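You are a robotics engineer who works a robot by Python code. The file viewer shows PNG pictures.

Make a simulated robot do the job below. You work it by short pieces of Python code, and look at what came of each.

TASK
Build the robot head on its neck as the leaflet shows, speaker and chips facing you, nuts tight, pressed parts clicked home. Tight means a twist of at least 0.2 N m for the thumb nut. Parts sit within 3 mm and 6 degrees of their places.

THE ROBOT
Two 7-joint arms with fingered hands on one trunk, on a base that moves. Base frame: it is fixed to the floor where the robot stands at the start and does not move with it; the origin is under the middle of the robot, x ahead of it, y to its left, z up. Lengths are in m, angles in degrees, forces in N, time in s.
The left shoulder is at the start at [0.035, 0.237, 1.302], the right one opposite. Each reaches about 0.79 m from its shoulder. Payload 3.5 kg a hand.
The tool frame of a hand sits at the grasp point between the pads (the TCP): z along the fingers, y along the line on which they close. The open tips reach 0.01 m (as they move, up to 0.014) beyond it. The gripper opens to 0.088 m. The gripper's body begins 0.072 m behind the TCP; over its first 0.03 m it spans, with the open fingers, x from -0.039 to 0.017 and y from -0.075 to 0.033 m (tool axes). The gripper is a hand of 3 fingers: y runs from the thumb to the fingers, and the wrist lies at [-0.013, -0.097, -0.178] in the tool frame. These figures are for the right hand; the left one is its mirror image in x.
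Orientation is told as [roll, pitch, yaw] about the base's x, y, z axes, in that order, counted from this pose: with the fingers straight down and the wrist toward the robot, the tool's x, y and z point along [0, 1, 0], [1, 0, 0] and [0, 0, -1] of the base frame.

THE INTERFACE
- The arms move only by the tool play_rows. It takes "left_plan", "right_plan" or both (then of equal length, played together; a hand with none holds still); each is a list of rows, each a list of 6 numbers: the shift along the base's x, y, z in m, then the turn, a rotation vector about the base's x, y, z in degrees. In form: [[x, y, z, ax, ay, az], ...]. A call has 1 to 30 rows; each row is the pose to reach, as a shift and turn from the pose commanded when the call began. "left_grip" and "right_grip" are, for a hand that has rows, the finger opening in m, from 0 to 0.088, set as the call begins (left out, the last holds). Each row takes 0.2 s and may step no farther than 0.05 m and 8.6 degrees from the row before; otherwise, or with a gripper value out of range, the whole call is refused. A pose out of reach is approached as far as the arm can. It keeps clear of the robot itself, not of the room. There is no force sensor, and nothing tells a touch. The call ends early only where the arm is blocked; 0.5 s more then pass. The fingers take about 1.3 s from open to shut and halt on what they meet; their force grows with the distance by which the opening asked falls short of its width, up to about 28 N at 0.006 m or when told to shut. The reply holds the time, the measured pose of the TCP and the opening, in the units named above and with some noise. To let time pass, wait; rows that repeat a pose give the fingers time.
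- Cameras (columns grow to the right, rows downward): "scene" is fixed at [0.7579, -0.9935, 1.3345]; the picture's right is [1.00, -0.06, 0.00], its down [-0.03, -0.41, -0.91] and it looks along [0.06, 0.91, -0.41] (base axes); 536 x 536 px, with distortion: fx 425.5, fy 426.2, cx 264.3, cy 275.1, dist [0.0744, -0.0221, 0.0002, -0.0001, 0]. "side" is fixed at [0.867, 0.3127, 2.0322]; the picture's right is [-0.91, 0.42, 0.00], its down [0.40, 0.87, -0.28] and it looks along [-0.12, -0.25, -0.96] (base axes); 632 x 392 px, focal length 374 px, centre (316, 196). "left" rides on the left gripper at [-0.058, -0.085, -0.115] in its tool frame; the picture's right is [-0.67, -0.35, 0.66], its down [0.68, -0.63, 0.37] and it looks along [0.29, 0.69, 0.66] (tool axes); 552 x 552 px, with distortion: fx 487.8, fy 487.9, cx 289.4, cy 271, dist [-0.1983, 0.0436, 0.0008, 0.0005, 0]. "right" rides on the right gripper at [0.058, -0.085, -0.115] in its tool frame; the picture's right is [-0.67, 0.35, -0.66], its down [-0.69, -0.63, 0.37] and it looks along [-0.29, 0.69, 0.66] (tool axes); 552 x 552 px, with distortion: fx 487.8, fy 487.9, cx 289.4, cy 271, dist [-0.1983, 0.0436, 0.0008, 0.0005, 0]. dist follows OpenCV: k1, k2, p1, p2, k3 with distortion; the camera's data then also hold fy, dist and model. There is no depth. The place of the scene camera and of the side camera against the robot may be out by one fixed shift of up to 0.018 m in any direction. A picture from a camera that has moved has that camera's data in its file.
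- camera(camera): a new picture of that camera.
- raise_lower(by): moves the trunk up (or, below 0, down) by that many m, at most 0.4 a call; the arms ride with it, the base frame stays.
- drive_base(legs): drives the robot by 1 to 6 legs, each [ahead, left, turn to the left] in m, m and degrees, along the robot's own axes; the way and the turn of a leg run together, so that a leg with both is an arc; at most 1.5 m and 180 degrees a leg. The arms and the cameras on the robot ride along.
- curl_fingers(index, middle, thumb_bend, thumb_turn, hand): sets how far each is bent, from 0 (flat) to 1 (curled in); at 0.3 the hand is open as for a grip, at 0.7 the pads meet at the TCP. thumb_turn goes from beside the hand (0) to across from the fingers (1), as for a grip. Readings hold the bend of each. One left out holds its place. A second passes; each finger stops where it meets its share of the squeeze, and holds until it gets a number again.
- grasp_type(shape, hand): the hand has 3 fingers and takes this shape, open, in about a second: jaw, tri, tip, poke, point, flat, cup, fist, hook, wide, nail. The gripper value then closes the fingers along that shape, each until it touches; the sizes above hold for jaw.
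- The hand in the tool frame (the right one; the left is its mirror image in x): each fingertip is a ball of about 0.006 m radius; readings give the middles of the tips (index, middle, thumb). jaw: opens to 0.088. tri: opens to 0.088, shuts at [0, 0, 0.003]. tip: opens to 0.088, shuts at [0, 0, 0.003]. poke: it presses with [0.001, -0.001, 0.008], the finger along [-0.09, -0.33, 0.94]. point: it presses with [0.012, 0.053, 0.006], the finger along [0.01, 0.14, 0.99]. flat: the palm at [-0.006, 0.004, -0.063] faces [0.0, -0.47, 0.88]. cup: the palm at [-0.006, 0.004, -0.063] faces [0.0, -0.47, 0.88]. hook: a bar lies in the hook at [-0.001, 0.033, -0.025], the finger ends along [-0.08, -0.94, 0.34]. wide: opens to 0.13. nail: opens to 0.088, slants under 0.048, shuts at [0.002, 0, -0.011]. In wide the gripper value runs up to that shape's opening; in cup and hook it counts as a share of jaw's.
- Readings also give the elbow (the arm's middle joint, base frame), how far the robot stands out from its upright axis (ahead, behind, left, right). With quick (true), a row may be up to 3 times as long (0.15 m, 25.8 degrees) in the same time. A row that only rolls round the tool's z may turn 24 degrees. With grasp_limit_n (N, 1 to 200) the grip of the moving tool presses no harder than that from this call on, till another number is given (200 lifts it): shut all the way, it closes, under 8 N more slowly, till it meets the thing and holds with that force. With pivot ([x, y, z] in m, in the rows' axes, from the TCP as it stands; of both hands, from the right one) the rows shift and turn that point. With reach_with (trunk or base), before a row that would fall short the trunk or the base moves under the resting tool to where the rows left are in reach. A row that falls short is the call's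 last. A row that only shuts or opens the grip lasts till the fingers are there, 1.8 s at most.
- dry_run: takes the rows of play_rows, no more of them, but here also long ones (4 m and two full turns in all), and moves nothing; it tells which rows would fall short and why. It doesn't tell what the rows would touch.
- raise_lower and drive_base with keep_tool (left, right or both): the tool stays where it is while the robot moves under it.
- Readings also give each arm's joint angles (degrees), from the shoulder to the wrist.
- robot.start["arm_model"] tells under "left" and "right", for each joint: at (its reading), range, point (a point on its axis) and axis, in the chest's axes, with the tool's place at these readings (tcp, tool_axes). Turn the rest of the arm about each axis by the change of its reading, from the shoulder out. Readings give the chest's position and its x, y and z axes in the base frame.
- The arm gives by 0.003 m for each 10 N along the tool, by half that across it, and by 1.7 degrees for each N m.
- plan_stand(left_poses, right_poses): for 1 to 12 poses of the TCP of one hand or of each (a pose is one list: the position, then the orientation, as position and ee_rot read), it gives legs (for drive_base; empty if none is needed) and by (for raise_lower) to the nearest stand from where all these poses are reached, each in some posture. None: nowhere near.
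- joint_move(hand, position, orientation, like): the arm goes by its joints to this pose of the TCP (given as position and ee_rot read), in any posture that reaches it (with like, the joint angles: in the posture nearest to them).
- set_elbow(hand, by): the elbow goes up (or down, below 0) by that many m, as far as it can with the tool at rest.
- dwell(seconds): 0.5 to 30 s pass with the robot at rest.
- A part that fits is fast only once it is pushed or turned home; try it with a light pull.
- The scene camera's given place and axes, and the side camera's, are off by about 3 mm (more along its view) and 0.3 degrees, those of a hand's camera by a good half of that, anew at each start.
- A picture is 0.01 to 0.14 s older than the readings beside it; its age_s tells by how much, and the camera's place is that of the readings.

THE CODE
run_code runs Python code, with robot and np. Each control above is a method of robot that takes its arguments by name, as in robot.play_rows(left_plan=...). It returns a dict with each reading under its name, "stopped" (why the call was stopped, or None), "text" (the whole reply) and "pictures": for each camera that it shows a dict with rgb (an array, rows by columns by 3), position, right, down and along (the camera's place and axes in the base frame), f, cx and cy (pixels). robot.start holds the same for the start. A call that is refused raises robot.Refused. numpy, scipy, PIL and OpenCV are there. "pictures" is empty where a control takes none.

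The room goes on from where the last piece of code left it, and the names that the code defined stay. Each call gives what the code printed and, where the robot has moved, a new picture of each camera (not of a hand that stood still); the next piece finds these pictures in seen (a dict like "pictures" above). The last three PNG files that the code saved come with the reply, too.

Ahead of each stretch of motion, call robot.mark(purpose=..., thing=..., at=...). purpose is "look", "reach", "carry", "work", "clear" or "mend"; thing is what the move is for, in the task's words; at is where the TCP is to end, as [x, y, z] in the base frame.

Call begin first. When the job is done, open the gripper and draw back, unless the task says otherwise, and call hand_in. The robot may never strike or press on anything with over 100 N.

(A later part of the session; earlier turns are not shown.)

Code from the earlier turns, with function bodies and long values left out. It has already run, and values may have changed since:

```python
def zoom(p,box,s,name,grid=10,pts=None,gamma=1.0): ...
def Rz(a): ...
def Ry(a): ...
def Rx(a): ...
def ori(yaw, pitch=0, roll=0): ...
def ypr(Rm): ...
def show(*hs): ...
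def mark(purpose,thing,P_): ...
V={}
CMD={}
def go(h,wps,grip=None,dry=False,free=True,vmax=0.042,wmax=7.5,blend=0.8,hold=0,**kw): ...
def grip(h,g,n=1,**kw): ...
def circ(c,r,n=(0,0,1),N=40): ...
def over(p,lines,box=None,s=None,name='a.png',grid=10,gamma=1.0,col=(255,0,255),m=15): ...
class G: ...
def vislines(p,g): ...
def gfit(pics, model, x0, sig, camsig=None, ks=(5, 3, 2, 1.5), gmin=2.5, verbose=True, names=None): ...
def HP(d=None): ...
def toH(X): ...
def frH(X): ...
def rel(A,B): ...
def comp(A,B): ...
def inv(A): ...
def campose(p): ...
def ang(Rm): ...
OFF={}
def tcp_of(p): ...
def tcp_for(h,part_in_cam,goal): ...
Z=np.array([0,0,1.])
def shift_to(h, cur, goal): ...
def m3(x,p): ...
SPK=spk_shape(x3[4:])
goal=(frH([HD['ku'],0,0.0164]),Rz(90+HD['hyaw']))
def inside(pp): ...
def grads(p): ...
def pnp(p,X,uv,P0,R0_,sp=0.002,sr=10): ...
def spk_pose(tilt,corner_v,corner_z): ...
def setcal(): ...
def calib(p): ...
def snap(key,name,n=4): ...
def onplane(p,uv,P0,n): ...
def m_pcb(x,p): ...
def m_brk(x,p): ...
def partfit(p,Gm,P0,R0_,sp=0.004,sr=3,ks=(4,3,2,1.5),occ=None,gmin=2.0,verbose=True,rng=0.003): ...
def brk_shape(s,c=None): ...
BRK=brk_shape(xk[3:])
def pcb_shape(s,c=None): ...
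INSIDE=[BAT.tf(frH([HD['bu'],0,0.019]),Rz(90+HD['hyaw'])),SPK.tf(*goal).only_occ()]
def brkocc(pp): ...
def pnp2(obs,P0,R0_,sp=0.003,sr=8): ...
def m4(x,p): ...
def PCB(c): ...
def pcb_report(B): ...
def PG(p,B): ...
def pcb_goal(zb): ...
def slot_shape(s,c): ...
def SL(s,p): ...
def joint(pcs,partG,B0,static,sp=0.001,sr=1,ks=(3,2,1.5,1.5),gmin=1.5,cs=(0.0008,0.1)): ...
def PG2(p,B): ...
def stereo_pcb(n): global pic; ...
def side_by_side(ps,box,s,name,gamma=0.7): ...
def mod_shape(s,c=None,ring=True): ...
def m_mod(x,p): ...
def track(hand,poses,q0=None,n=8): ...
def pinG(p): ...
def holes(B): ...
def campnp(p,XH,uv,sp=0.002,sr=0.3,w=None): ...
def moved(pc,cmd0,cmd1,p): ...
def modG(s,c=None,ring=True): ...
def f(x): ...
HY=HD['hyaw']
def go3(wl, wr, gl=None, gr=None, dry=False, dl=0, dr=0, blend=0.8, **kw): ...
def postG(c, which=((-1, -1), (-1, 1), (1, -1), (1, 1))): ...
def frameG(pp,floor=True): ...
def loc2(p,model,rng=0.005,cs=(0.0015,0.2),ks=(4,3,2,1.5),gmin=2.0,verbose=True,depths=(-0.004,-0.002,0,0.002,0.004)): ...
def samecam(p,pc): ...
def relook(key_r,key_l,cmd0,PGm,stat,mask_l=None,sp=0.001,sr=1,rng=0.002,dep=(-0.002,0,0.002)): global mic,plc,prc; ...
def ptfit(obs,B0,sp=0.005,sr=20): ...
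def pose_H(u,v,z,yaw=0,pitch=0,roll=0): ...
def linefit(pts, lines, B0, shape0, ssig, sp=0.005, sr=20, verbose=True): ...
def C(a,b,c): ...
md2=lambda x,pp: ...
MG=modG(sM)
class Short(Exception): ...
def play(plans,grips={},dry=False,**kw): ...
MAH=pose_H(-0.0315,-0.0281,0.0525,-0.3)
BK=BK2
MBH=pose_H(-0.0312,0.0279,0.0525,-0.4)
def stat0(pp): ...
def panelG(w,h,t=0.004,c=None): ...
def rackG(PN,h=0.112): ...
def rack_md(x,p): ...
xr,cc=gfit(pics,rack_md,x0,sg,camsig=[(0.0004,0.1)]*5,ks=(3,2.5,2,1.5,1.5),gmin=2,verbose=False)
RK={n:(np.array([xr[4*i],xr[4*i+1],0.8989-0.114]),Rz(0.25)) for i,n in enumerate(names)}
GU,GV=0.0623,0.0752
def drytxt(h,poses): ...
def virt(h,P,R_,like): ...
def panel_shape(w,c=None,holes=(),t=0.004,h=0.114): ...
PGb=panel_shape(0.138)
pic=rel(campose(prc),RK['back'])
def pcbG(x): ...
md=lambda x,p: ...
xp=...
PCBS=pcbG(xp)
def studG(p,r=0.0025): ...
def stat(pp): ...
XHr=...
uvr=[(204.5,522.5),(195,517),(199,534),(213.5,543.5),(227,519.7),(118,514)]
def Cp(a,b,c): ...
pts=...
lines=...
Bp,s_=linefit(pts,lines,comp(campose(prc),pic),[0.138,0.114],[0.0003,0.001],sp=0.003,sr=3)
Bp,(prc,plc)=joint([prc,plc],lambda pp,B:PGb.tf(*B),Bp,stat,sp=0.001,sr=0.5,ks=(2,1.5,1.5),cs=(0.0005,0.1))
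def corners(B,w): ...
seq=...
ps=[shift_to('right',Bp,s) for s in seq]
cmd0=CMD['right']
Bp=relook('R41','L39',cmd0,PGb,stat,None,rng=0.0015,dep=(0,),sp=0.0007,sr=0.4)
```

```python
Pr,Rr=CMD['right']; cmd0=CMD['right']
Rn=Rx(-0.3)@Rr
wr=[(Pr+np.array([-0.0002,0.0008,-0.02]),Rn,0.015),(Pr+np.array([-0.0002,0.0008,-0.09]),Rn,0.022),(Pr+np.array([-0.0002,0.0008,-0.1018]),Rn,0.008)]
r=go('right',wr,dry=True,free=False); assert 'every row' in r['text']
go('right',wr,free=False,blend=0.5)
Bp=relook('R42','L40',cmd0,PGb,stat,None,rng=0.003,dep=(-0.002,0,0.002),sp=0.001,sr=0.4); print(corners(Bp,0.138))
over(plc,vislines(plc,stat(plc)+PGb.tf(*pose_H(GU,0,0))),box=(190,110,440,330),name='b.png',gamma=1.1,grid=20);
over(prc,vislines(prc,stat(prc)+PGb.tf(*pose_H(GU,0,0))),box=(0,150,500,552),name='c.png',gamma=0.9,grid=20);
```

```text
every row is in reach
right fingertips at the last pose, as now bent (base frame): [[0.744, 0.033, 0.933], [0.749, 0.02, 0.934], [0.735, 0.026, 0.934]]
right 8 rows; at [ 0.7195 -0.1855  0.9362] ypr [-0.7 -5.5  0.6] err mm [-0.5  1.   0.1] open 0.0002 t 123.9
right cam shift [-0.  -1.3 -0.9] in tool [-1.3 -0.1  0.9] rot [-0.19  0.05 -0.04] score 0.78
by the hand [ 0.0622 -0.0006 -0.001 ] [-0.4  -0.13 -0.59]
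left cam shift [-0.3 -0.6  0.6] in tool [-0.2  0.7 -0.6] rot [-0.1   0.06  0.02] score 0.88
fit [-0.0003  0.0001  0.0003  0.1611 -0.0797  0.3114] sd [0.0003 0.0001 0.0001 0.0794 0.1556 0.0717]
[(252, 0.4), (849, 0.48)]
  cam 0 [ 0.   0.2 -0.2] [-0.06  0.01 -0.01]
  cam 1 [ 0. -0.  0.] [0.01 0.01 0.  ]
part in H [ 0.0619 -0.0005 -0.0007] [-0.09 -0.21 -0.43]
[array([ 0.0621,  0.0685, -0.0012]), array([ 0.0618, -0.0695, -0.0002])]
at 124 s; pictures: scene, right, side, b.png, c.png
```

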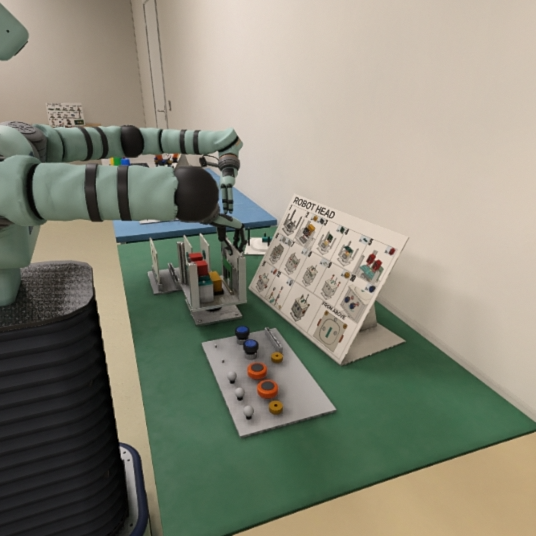

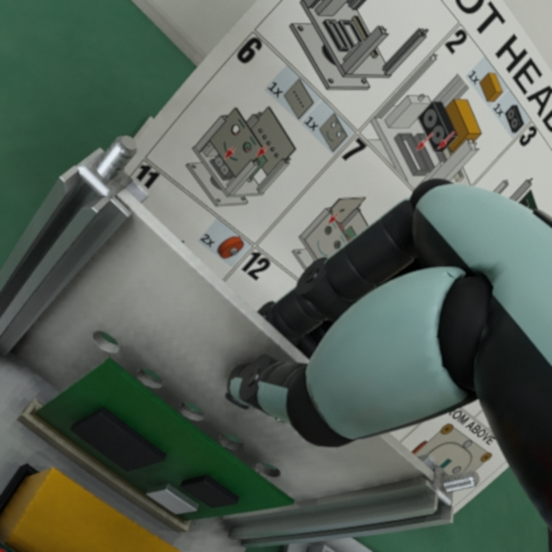

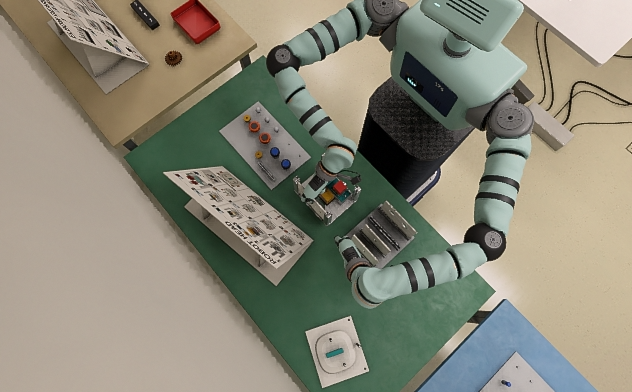

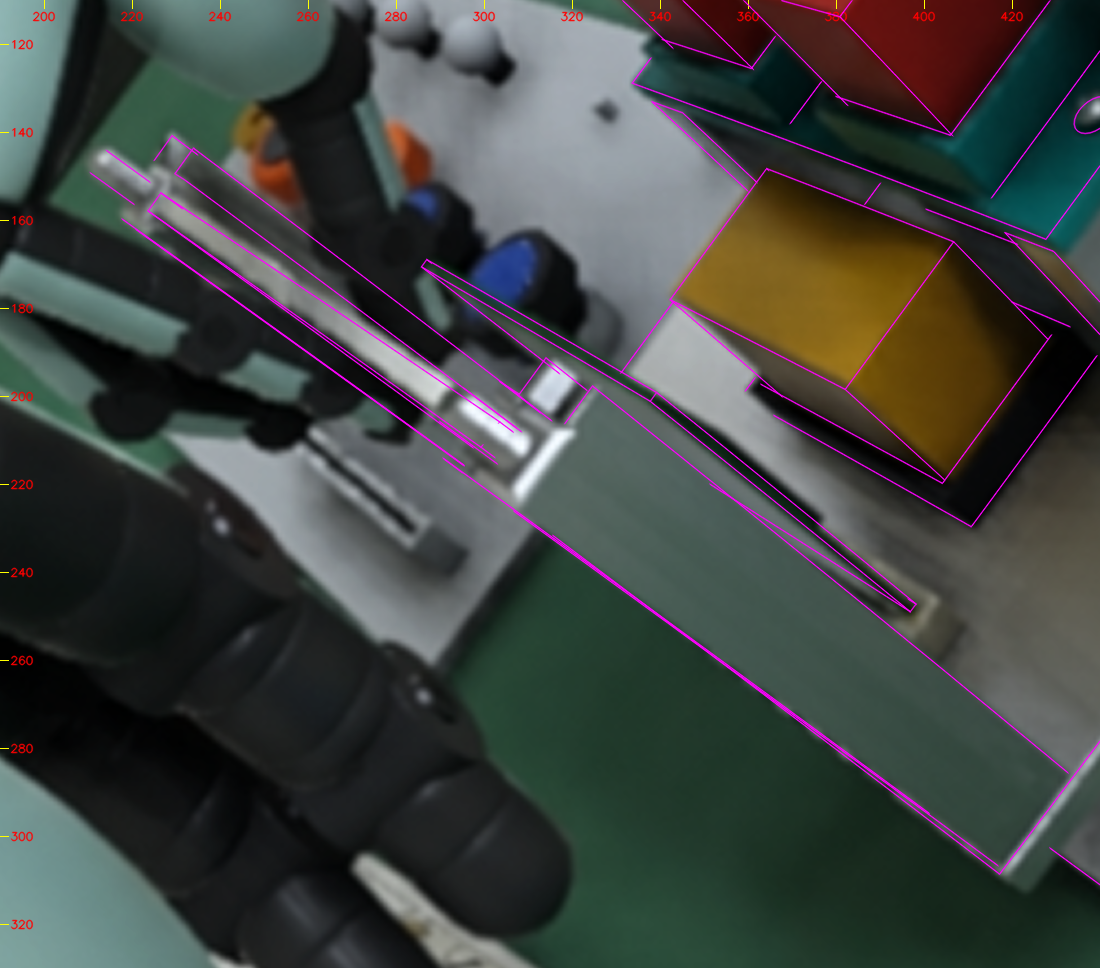

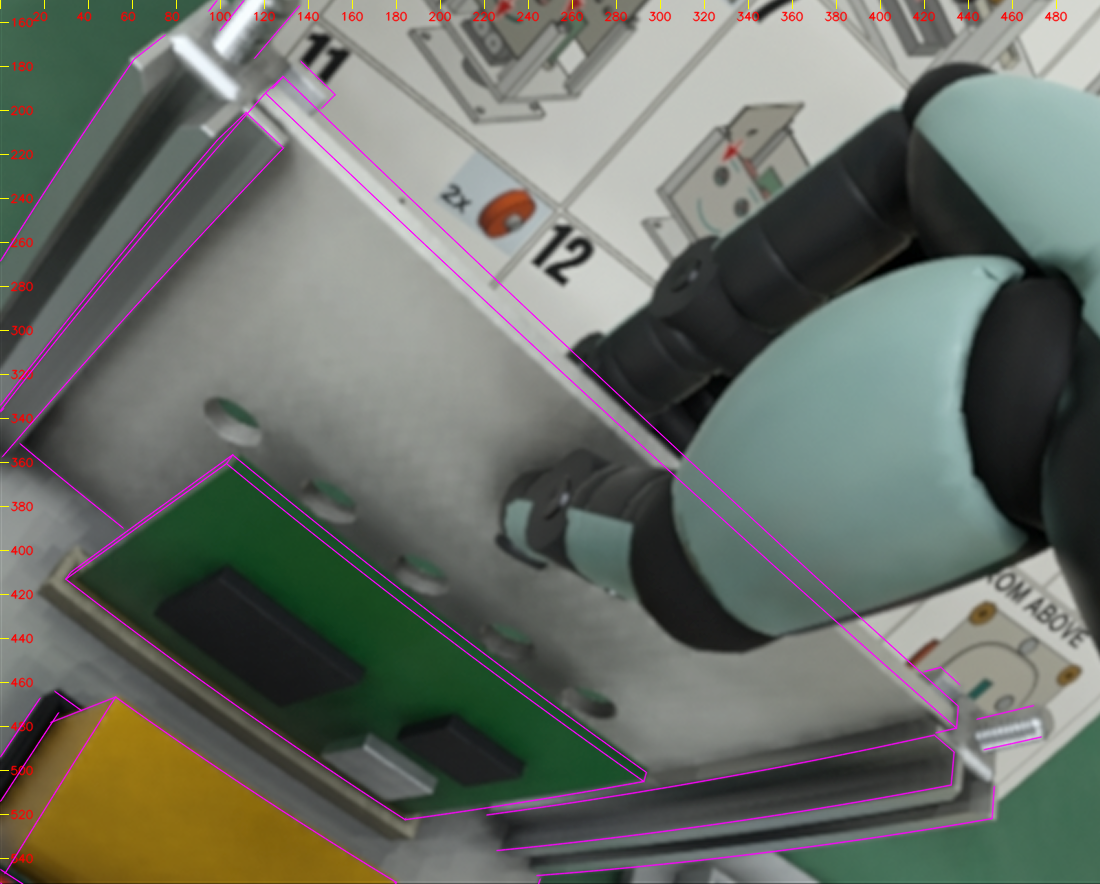

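```python
BPH=pose_H(GU,0,-0.0005)
def stat1(pp): return frameG(pp)+INSIDE[0]+INSIDE[1]+PCBS+BRK.tf(*BK)+SPK.tf(*goal)+MG.tf(*MAH)+MG.tf(*MBH)+studG(pp)
PANELS=PGb.tf(*BPH)
def stat(pp): return stat1(pp)+PANELS
Pr,Rr=CMD['right']
Pg=RK['face'][0]+np.array([0.0005,0.002,0.104]); Rg=ori(0.25,-6)
wr=[(Pr+0.02*Z,Rr,0.02),(Pr+np.array([-0.01,0.01,0.06]),Rg),(np.array([0.57,-0.02,0.995]),Rg),(Pg+0.055*Z,Rg),(Pg+0.03*Z,Rg,0.025)]
r=go('right',wr,dry=True,free=False); assert 'every row' in r['text']
mark('clear','back panel',Pr+0.05*Z)
grip('right',0.022,1)
mark('reach','face panel',Pg)
go('right',wr,free=False)
present=[1,0,1,1]
def rack_md2(pp,present):
    x=xr.copy(); g=G()
    for i in range(4):
        if not present[i]: x[4*i]+=5
    return rack_md(x,pp)
pr=snap('R43','right')
prc=loc2(pr,lambda pp:rack_md2(pp,present),rng=0.003)
print('tcp by the camera',tcp_of(prc)[0],ypr(tcp_of(prc)[1]),'cmd',CMD['right'][0])
over(prc,vislines(prc,rack_md2(prc,present)),box=(0,0,552,552),name='a.png',gamma=0.9,grid=20);
```

```text
every row is in reach
right fingertips at the last pose, as now bent (base frame): [[0.509, 0.192, 0.915], [0.514, 0.178, 0.917], [0.501, 0.184, 0.916]]
right open 0.0218 at [ 0.7194 -0.1854  0.936 ] ypr [-0.7 -5.5  0.6] tips [[0.006, 0.0176, 0.004], [-0.0081, 0.0168, 0.004], [-0.0002, -0.0174, 0.0023]] t 125.4
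right 12 rows; at [0.5389 0.0338 0.9203] ypr [ 0.6 -6.1  0. ] err mm [-0.8  1.6  1.4] open 0.0219 t 128.6
right cam shift [-0.8  0.  -0.1] in tool [ 0.  -0.8  0. ] rot [-0.13  0.06 -0.05] score 0.88
tcp by the camera [0.5376 0.0324 0.9203] [ 0.22   -5.9101 -0.1991] cmd [0.5397 0.0322 0.9189]
at 129 s; pictures: scene, right, side, a.png
```

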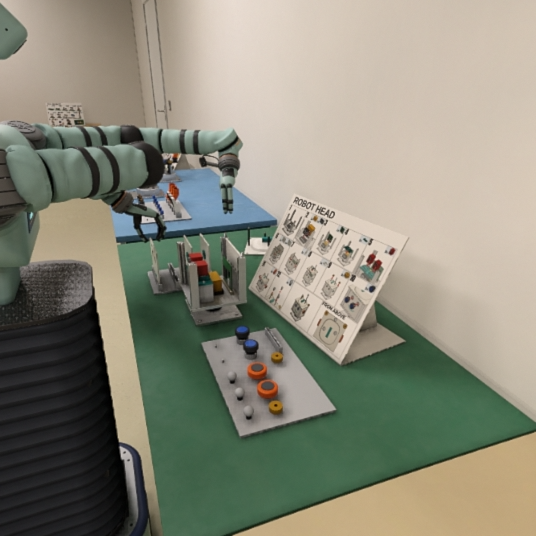

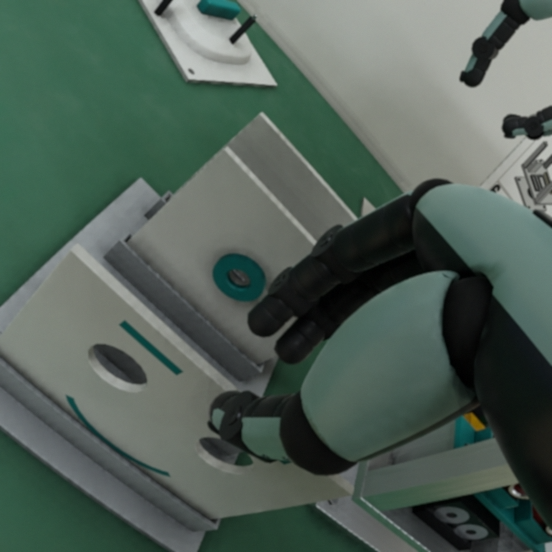

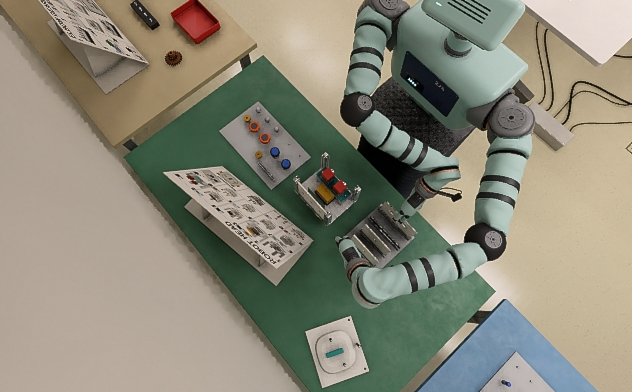

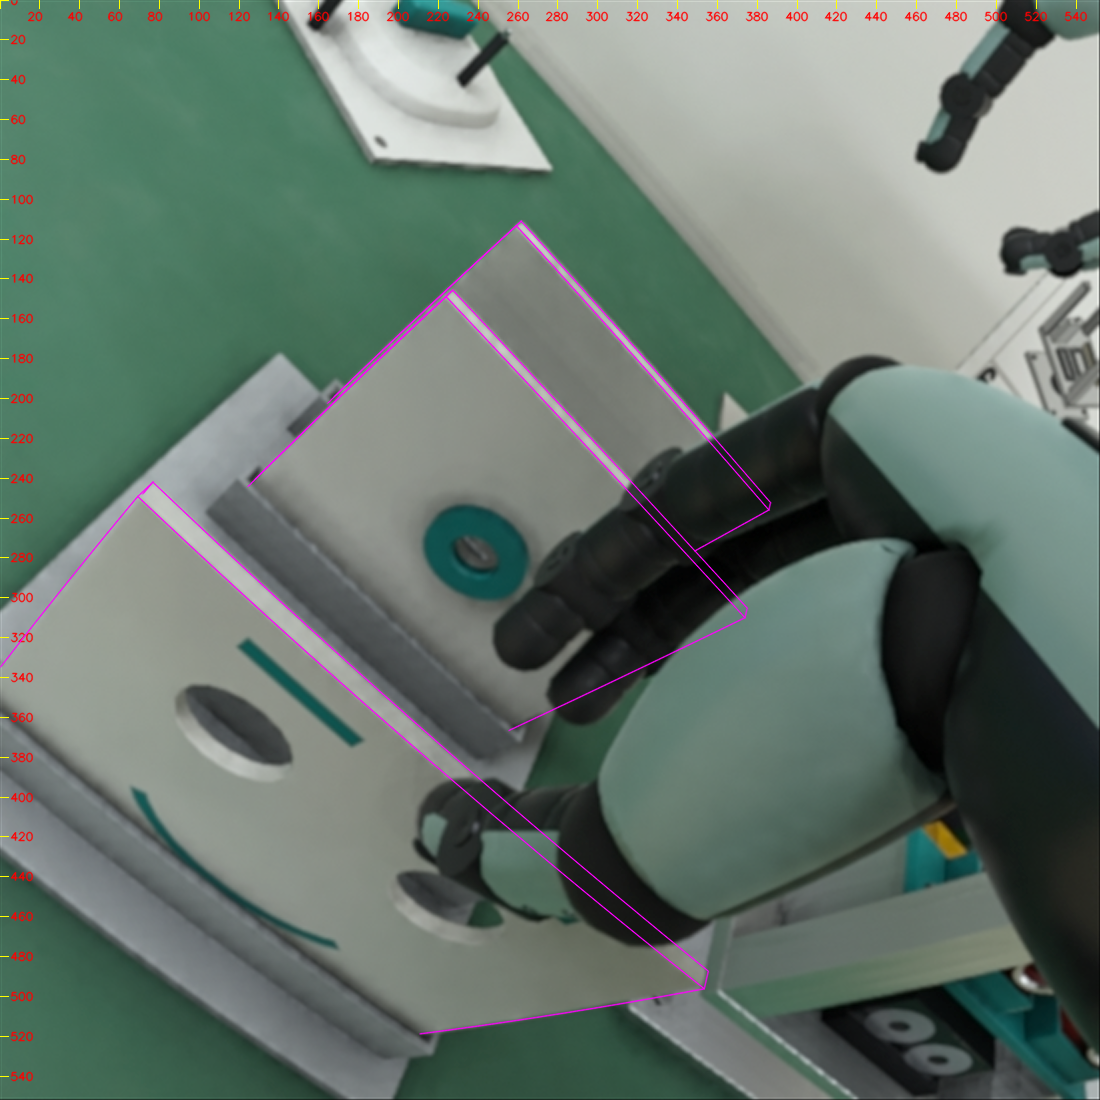

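```python
V['R43c']=prc
def feat(x,p):
    g=G(); B=RK['face']
    for s in(-1,1): g.poly(circ([-0.002,s*x[0],x[1]],x[2],(1,0,0),28))
    g=g.tf(*B); g2=G()
    g2.poly(circ([-0.002-x[3],x[7],x[4]],x[5],(1,0,0),28)); g2.poly(circ([-0.002-x[3],x[7],x[4]],x[6],(1,0,0),20))
    return g+g2.tf(*RK['s1'])
print(((onplane(prc,[(117.5,368),(224,456)],RK['face'][0]-np.array([0.002,0,0]),RK['face'][1][:,0])-RK['face'][0])@RK['face'][1]).round(4))
print(((onplane(prc,[(238.5,277.5)],RK['s1'][0]-np.array([0.006,0,0]),RK['s1'][1][:,0])-RK['s1'][0])@RK['s1'][1]).round(4))
xf,_=gfit([prc],feat,[0.028,0.0765,0.0115,0.004,0.061,0.013,0.005,0],[0.001,0.002,0.001,1e-5,0.004,0.002,0.002,0.002],ks=(6,4,3,2,1.5),names='hv hz hr rl rz ro ri ry'.split())
over(prc,feat(xf,prc).L,box=(60,230,300,490),name='c.png',gamma=0.9,grid=20)
tg=shift_to('right',tcp_of(prc),(Pg,Rg)); print(tg[0],ypr(tg[1]))
cmd0=CMD['right']
go('right',[(tg[0],tg[1],0.018)],free=False)
grip('right',0.0,2)
pr=snap('R44','right'); prm=moved(prc,cmd0,CMD['right'],pr)
prc=loc2(prm,lambda pp:rack_md2(pp,present),rng=0.002)
pic=rel(campose(prc),RK['face']); print('in tool',comp(OFF['right'],pic)[0])
over(prc,vislines(prc,rack_md2(prc,present)),box=(0,100,450,552),name='a.png',gamma=0.9,grid=20);
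```

```text
[[-0.002   0.0282  0.0799]
 [-0.002  -0.028   0.0792]]
[[-0.006   0.0011  0.0669]]
hv=0.0281(0.0001)  hz=0.0789(0.0001)  hr=0.0127(0.0001)  rl=0.0040(0.0000)  rz=0.0611(0.0001)  ro=0.0109(0.0001)  ri=0.0015(0.0001)  ry=0.0006(0.0001)
[(71, 0.24)]
[0.5419 0.032  0.8875] [ 0.2797 -6.09    0.1991]
right 4 rows; at [0.5418 0.0346 0.8871] ypr [ 0.6 -6.1  0.1] err mm [-0.   2.6 -0.4] open 0.0219 t 129.8
right open 0.0 at [0.5419 0.0346 0.887 ] ypr [ 0.6 -6.1  0.1] tips [[0.0052, 0.0029, 0.0037], [-0.0092, 0.0031, 0.0034], [0.0006, -0.0067, 0.0022]] t 131.5
right cam shift [ 0.9  0.2 -1.5] in tool [0.2 0.8 1.6] rot [-0.11 -0.07 -0.16] score 0.88
in tool [-0.0019 -0.0116  0.1017]
at 132 s; pictures: scene, right, side, c.png, a.png
```

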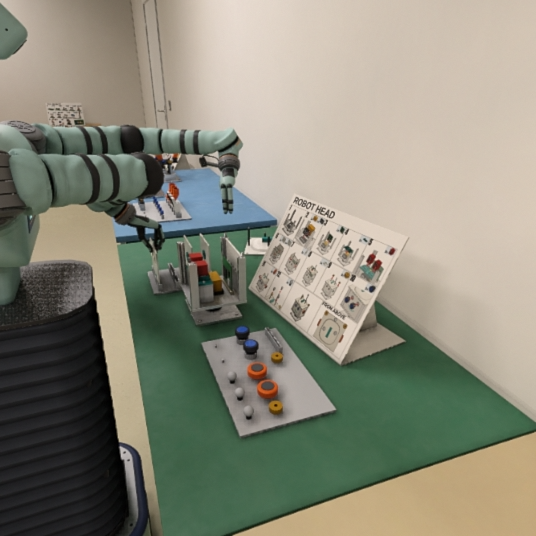

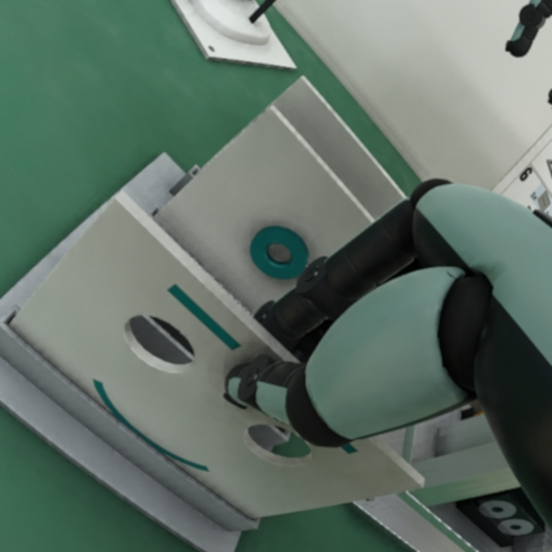

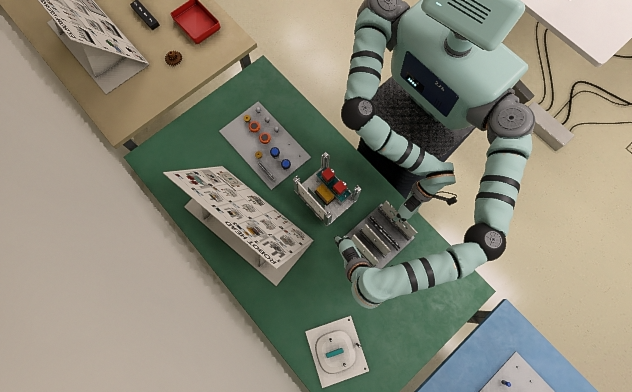

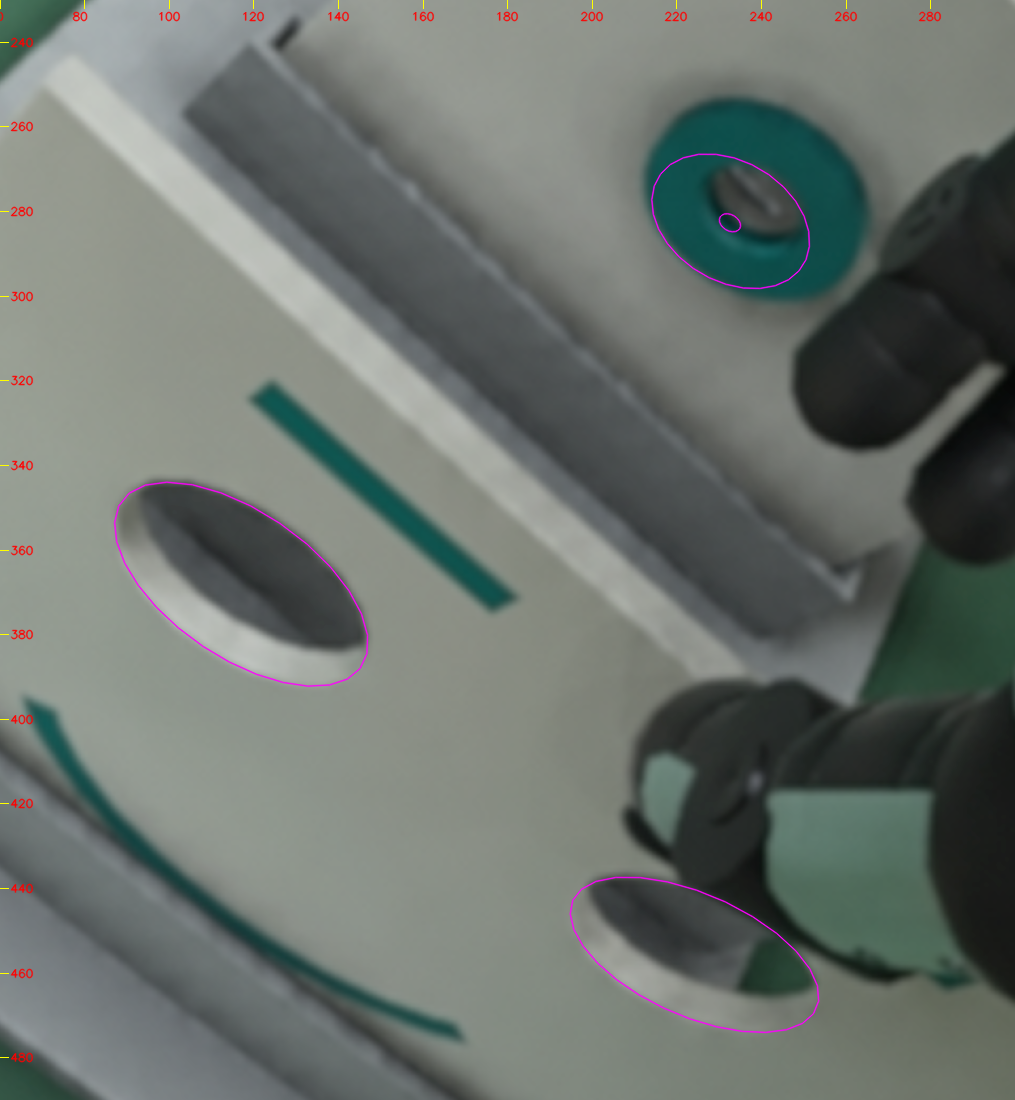

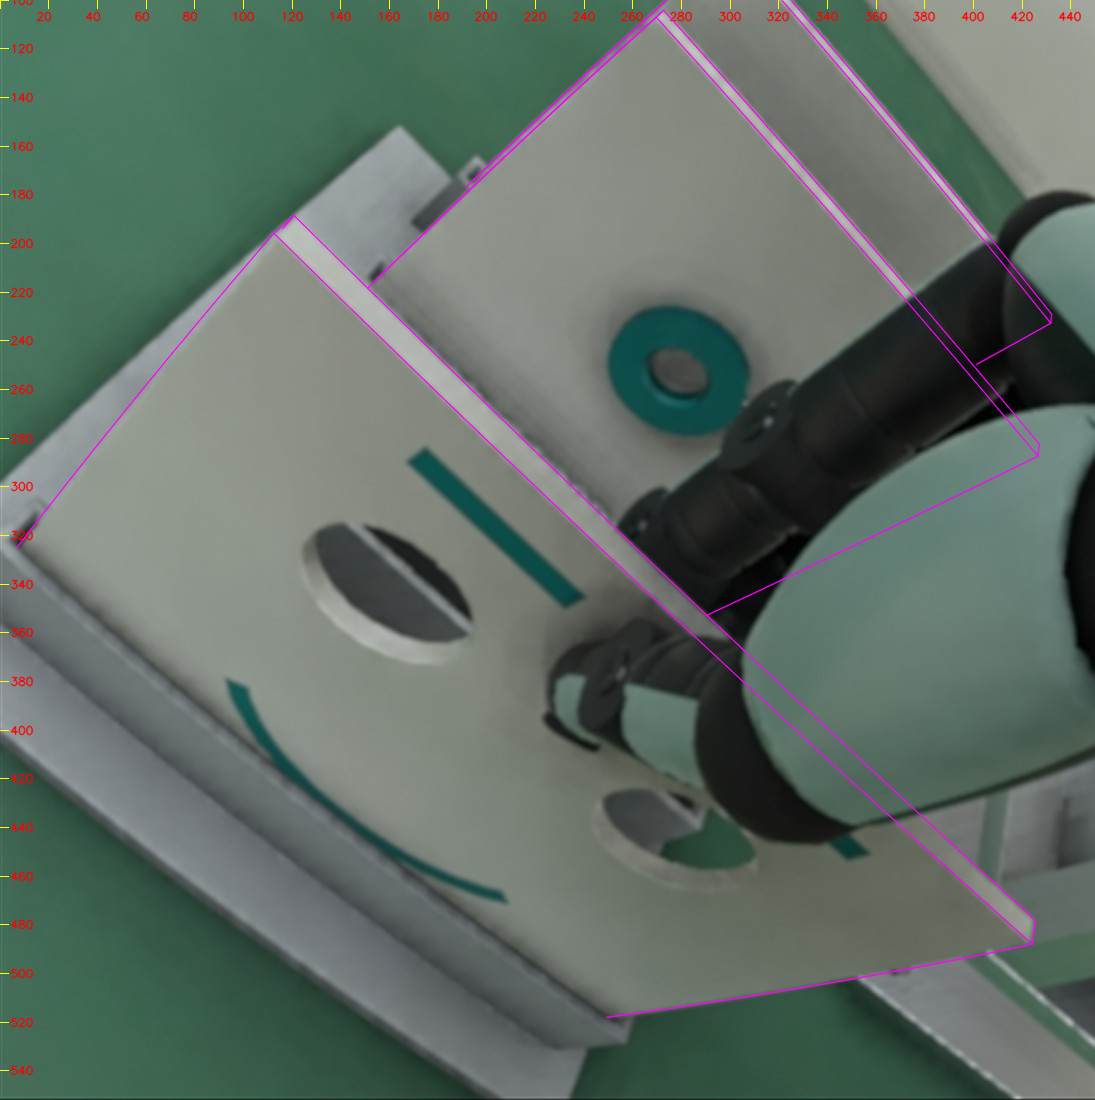

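```python
PGf=panel_shape(0.138,holes=[(0.028,0.0789,0.0127),(-0.028,0.0789,0.0127)])
tP=tcp_for('right',pic,pose_H(-GU,0.001,0.127,0,0,1.5)); print(tP[0],ypr(tP[1]))
Pr,Rr=CMD['right']
wr=[(Pr+0.025*Z,Rr,0.015),(Pr+0.13*Z,Rr),(np.array([0.548,-0.015,1.085]),tP[1]),(np.array([0.585,-0.16,1.088]),tP[1]),(tP[0]+0.01*Z,tP[1]),(tP[0],tP[1],0.012)]
r=go('right',wr,dry=True,free=False); assert 'every row' in r['text']
mark('carry','face panel',tP[0]-0.127*Z)
go('right',wr,free=False,blend=0.6)
pr=snap('R45','right'); pl=snap('L41','left'); plc=samecam(pl,plc)
Bp=comp(campose(pr),pic)
over(pr,vislines(pr,stat(pr)+PGf.tf(*Bp)),box=(0,130,460,552),name='a.png',gamma=0.9,grid=20)
over(plc,vislines(plc,stat(plc)+PGf.tf(*Bp)),box=(240,0,480,160),name='b.png',gamma=1.2,grid=20);
zoom(pr,(170,470,270,552),11,'c.png',gamma=0.9);
```

```text
[ 0.5946 -0.1895  1.0669] [ 0.1912 -5.8317  1.3918]
every row is in reach
right fingertips at the last pose, as now bent (base frame): [[0.624, -0.005, 1.064], [0.628, -0.019, 1.064], [0.616, -0.013, 1.064]]
right 13 rows; at [ 0.5958 -0.1867  1.0676] ypr [ 0.7 -5.8  1.2] err mm [1.2 2.8 0.7] open 0.0 t 134.4
at 134 s; pictures: scene, right, side, a.png, b.png, c.png
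```

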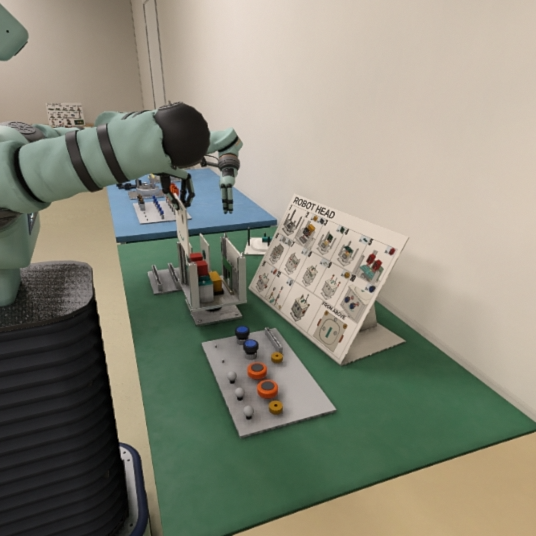

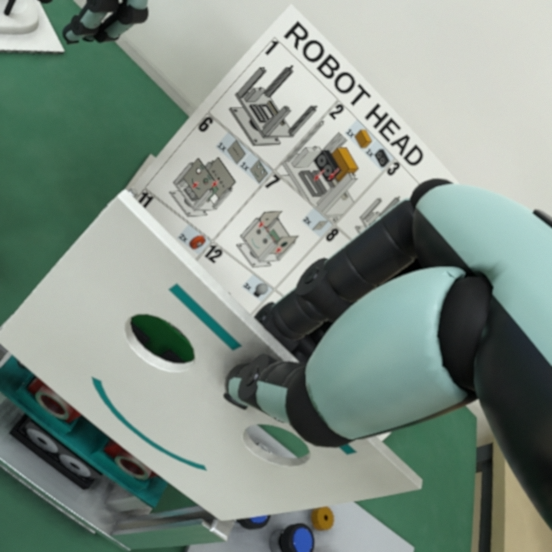

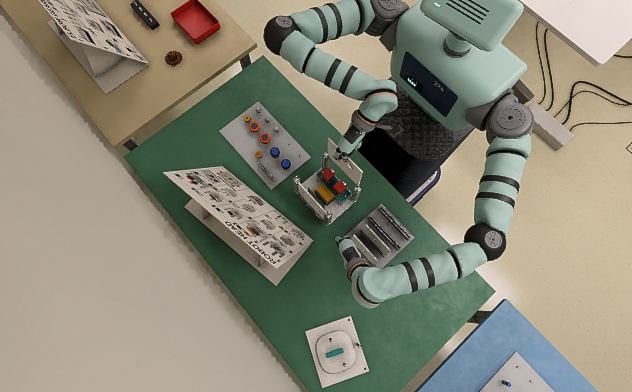

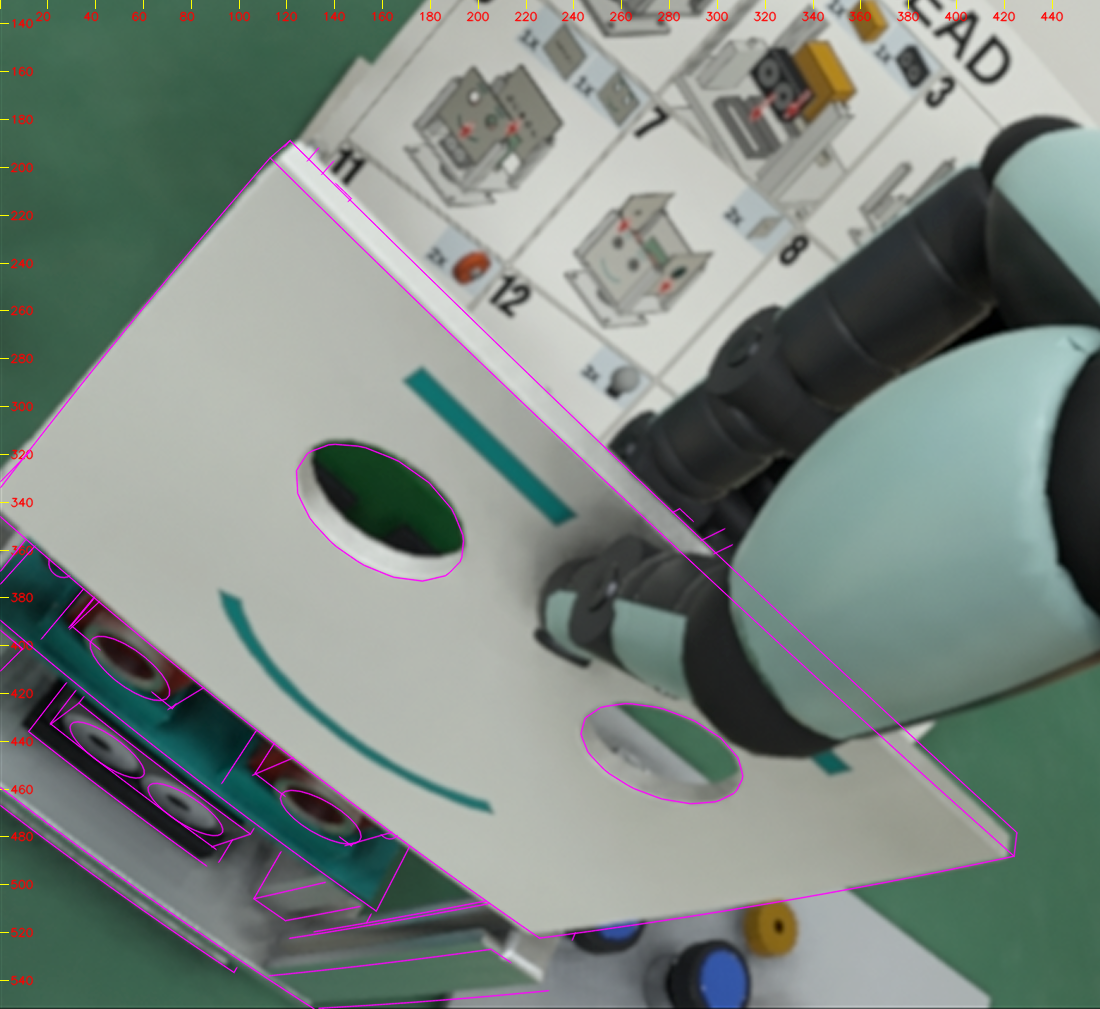

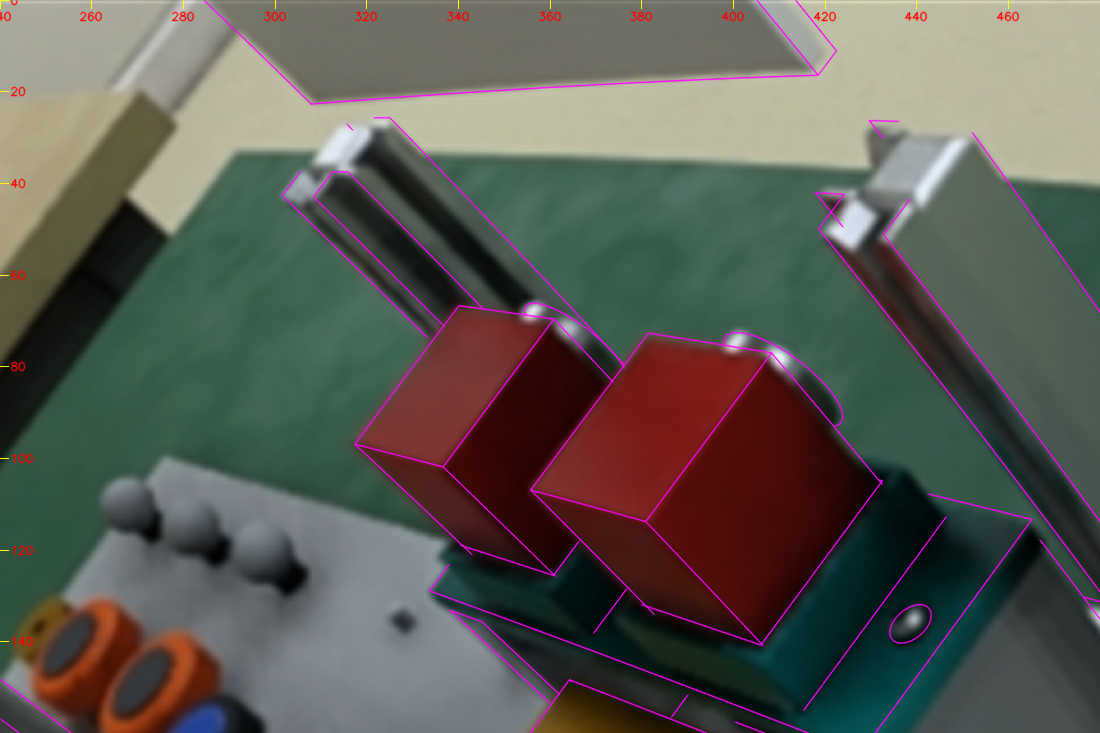

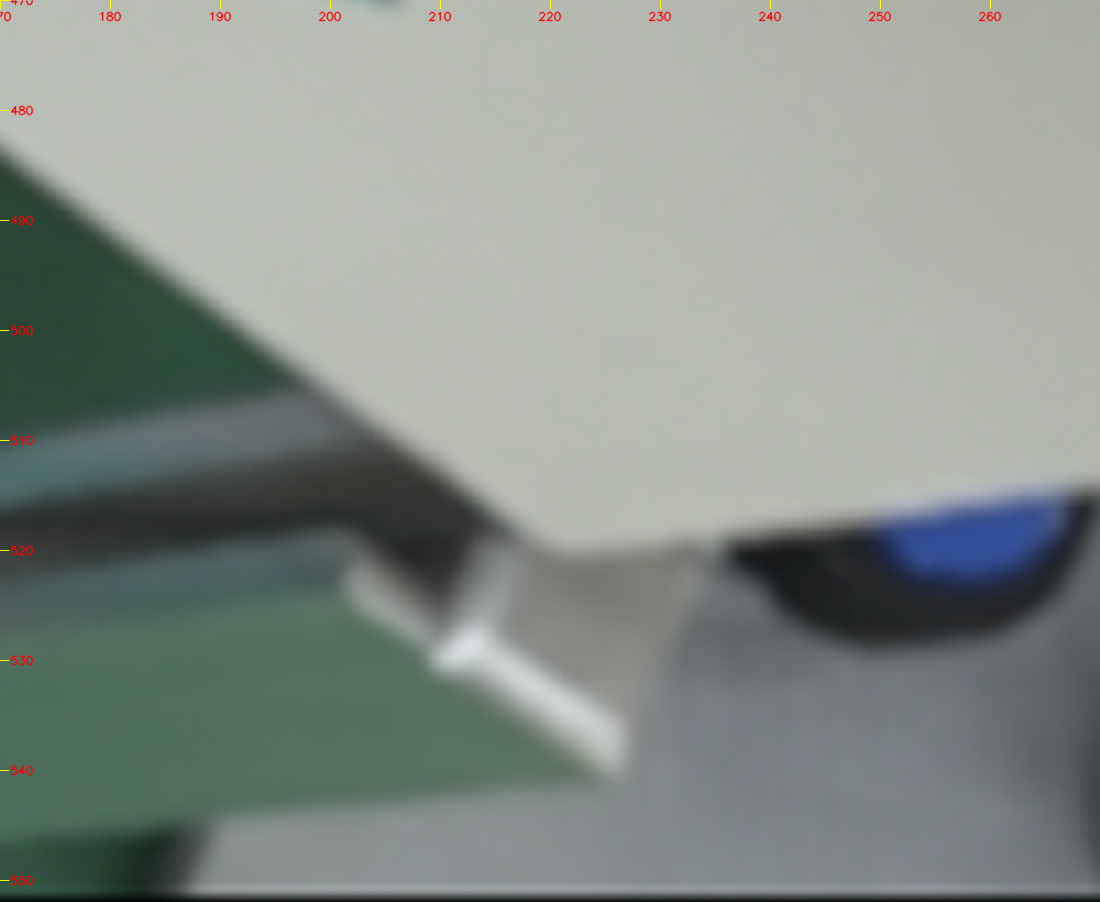

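```python
Bq=partfit(pr,PGf,*Bp,sp=0.001,sr=1,ks=(4,3,2,1.5),rng=0); mic=rel(campose(pr),Bq)
prc=loc2(pr,lambda pp:stat(pp)+PGf.tf(*comp(campose(pp),mic)).only_occ(),rng=0.004)
Bp=comp(campose(prc),mic); print(toH(Bp[0]),ang(HP()[1].T@Bp[1]))
plc=loc2(plc,lambda pp:stat(pp)+PGf.tf(*Bp).only_occ(),rng=0.001,depths=(0,))
Bp,(prc,plc)=joint([prc,plc],lambda pp,B:PGf.tf(*B),Bp,stat,sp=0.001,sr=0.5,ks=(3,2,1.5,1.5),cs=(0.0008,0.1))
print(toH(Bp[0]),ang(HP()[1].T@Bp[1]),corners(Bp,0.138))
over(prc,vislines(prc,stat(prc)+PGf.tf(*Bp)),box=(0,320,280,552),name='a.png',gamma=0.9,grid=20)
over(plc,vislines(plc,stat(plc)+PGf.tf(*Bp)),box=(280,0,470,90),name='b.png',gamma=1.2,grid=20);
```

```text
fit [ 0.0002  0.0014 -0.0007  0.9229  0.112  -0.109 ] sd [0.0001 0.0001 0.0001 0.0595 0.0445 0.0615]
[(94, 0.16)]
right cam shift [-2.2 -2.  -2.3] in tool [-2.  -2.4  2. ] rot [ 0.22  0.35 -0.04] score 0.83
[-0.064   0.0016  0.1251] [ 0.2  -0.25  2.06]
left cam shift [-0.5  0.8 -0.1] in tool [-0.6 -0.7  0. ] rot [-0.   -0.08 -0.17] score 0.89
fit [-0.0005  0.0003  0.0018 -0.0935 -0.019   0.1984] sd [0.0001 0.0001 0.0001 0.0663 0.06   0.0593]
[(411, 0.3), (866, 0.49)]
  cam 0 [-0.5  0.3  1.5] [-0.07  0.    0.14]
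  cam 1 [-0.1 -0.  -0. ] [ 0.   -0.02  0.01]
[-0.0645  0.0018  0.1269] [ 0.4  -0.27  1.96] [array([-0.065 ,  0.0708,  0.1293]), array([-0.064 , -0.0671,  0.1245])]
at 134 s; pictures: a.png, b.png
```

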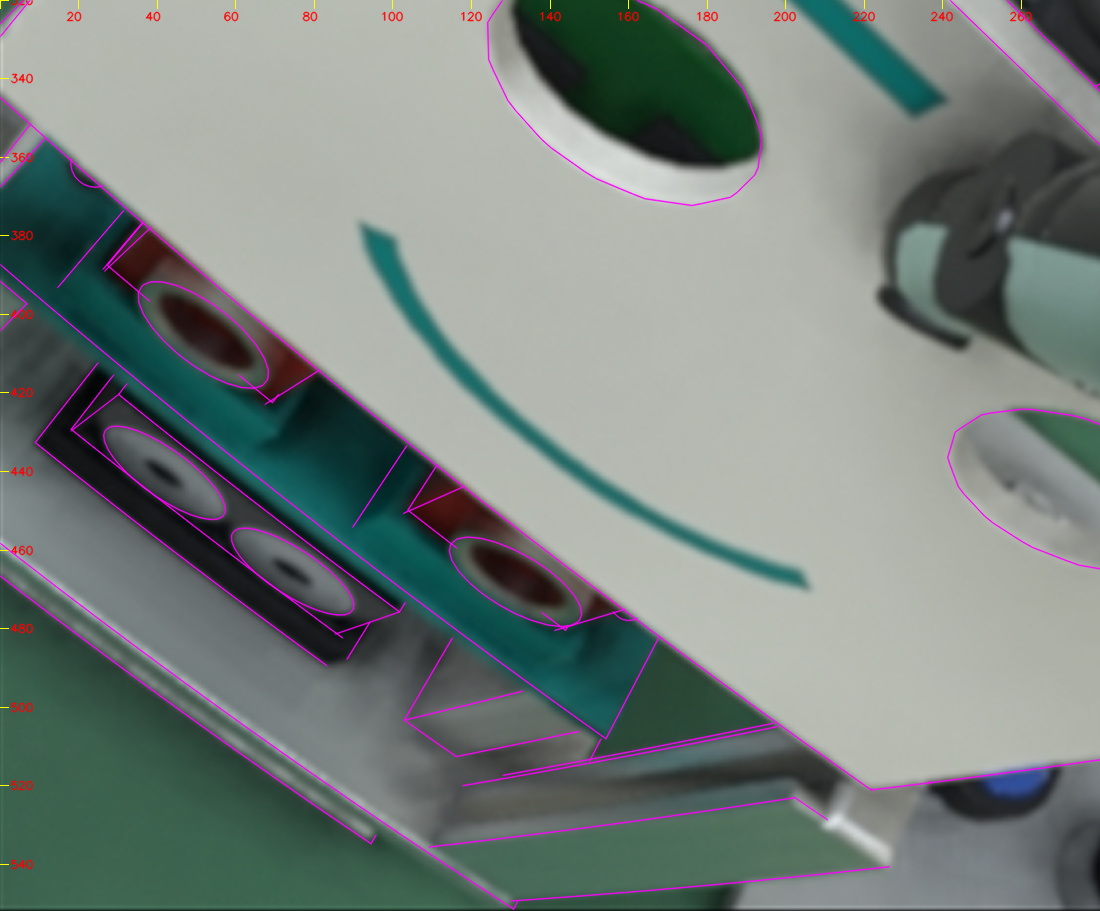

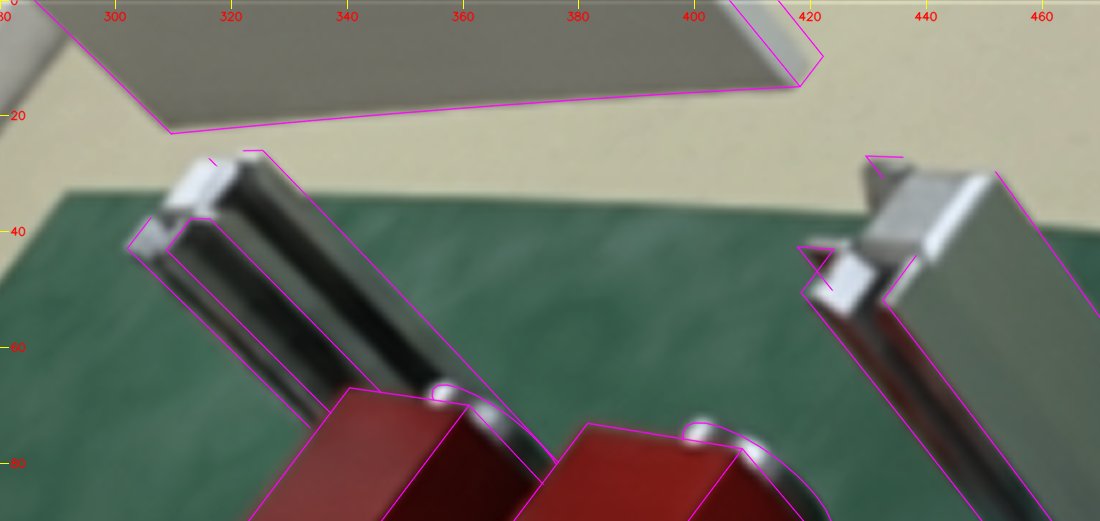

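```python
mic=rel(campose(prc),Bp)
def entry(u,v0,yaw=0,s=1):
    return [pose_H(u,v0+s*0.0013,0.122,yaw,0,2*s),pose_H(u,v0+s*0.0011,0.1175,yaw,0,2*s),pose_H(u,v0+s*0.0009,0.1138,yaw,0,2.1*s),pose_H(u,v0-s*0.0009,0.1134,yaw,0,2*s),pose_H(u,v0-s*0.0009,0.1105,yaw,0,1.1*s),pose_H(u,v0-s*0.0004,0.106,yaw,0,0.3*s),pose_H(u,v0,0.100,yaw,0,0)]
ps=[shift_to('right',Bp,s) for s in entry(-0.0622,0)]
cmd0=CMD['right']
play({'right':ps}); show()
Bp=relook('R46','L42',cmd0,PGf,stat,None,rng=0.002,dep=(0,),sp=0.0007,sr=0.4); print(corners(Bp,0.138))
over(prc,vislines(prc,stat(prc)+PGf.tf(*Bp)),box=(0,280,320,552),name='a.png',gamma=0.9,grid=20)
over(plc,vislines(plc,stat(plc)+PGf.tf(*Bp)),box=(260,0,480,110),name='b.png',gamma=1.2,grid=20);
```

```text
left [0.7569 0.0002 0.9947] ypr [-103.    -6.1   -0.1] open 0.0266 q [81.7, 51.8, -66.6, 61.5, 159.6, -97.3, -51.6] elb [0.516 0.206 1.168]
right [ 0.5962 -0.1869  1.0402] ypr [ 0.3 -5.5 -0.6] open 0.0 q [101.8, 38.2, -76.2, 128.6, 101.4, -123.8, 153.6] elb [ 0.56  -0.474  1.244]
t 136.2 base [ 0.1955 -0.1846] 0.6 chest [ 0.2057 -0.185   1.1714]
right cam shift [1.2 0.2 2. ] in tool [ 0.1  1.4 -1.8] rot [-0.37 -0.2   0.12] score 0.82
by the hand [-0.0625  0.0001  0.1013] [-0.24  0.35  0.1 ]
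left cam shift [ 0.7  0.2 -0.7] in tool [ 0.6 -0.4  0.6] rot [ 0.08 -0.03 -0.03] score 0.88
fit [ 0.0003  0.0003 -0.0007  0.1429  0.1038 -0.1428] sd [0.0001 0.0001 0.0001 0.0675 0.0551 0.0524]
[(407, 0.36), (860, 0.49)]
  cam 0 [ 0.1  0.2 -0.1] [-0.02  0.01 -0.04]
  cam 1 [ 0.  -0.  -0.1] [-0.01  0.03  0.01]
part in H [-0.0622  0.0004  0.1006] [-0.38  0.45  0.25]
[array([-0.0617,  0.0694,  0.1009]), array([-0.0627, -0.0686,  0.1003])]
at 136 s; pictures: scene, right, side, a.png, b.png
```

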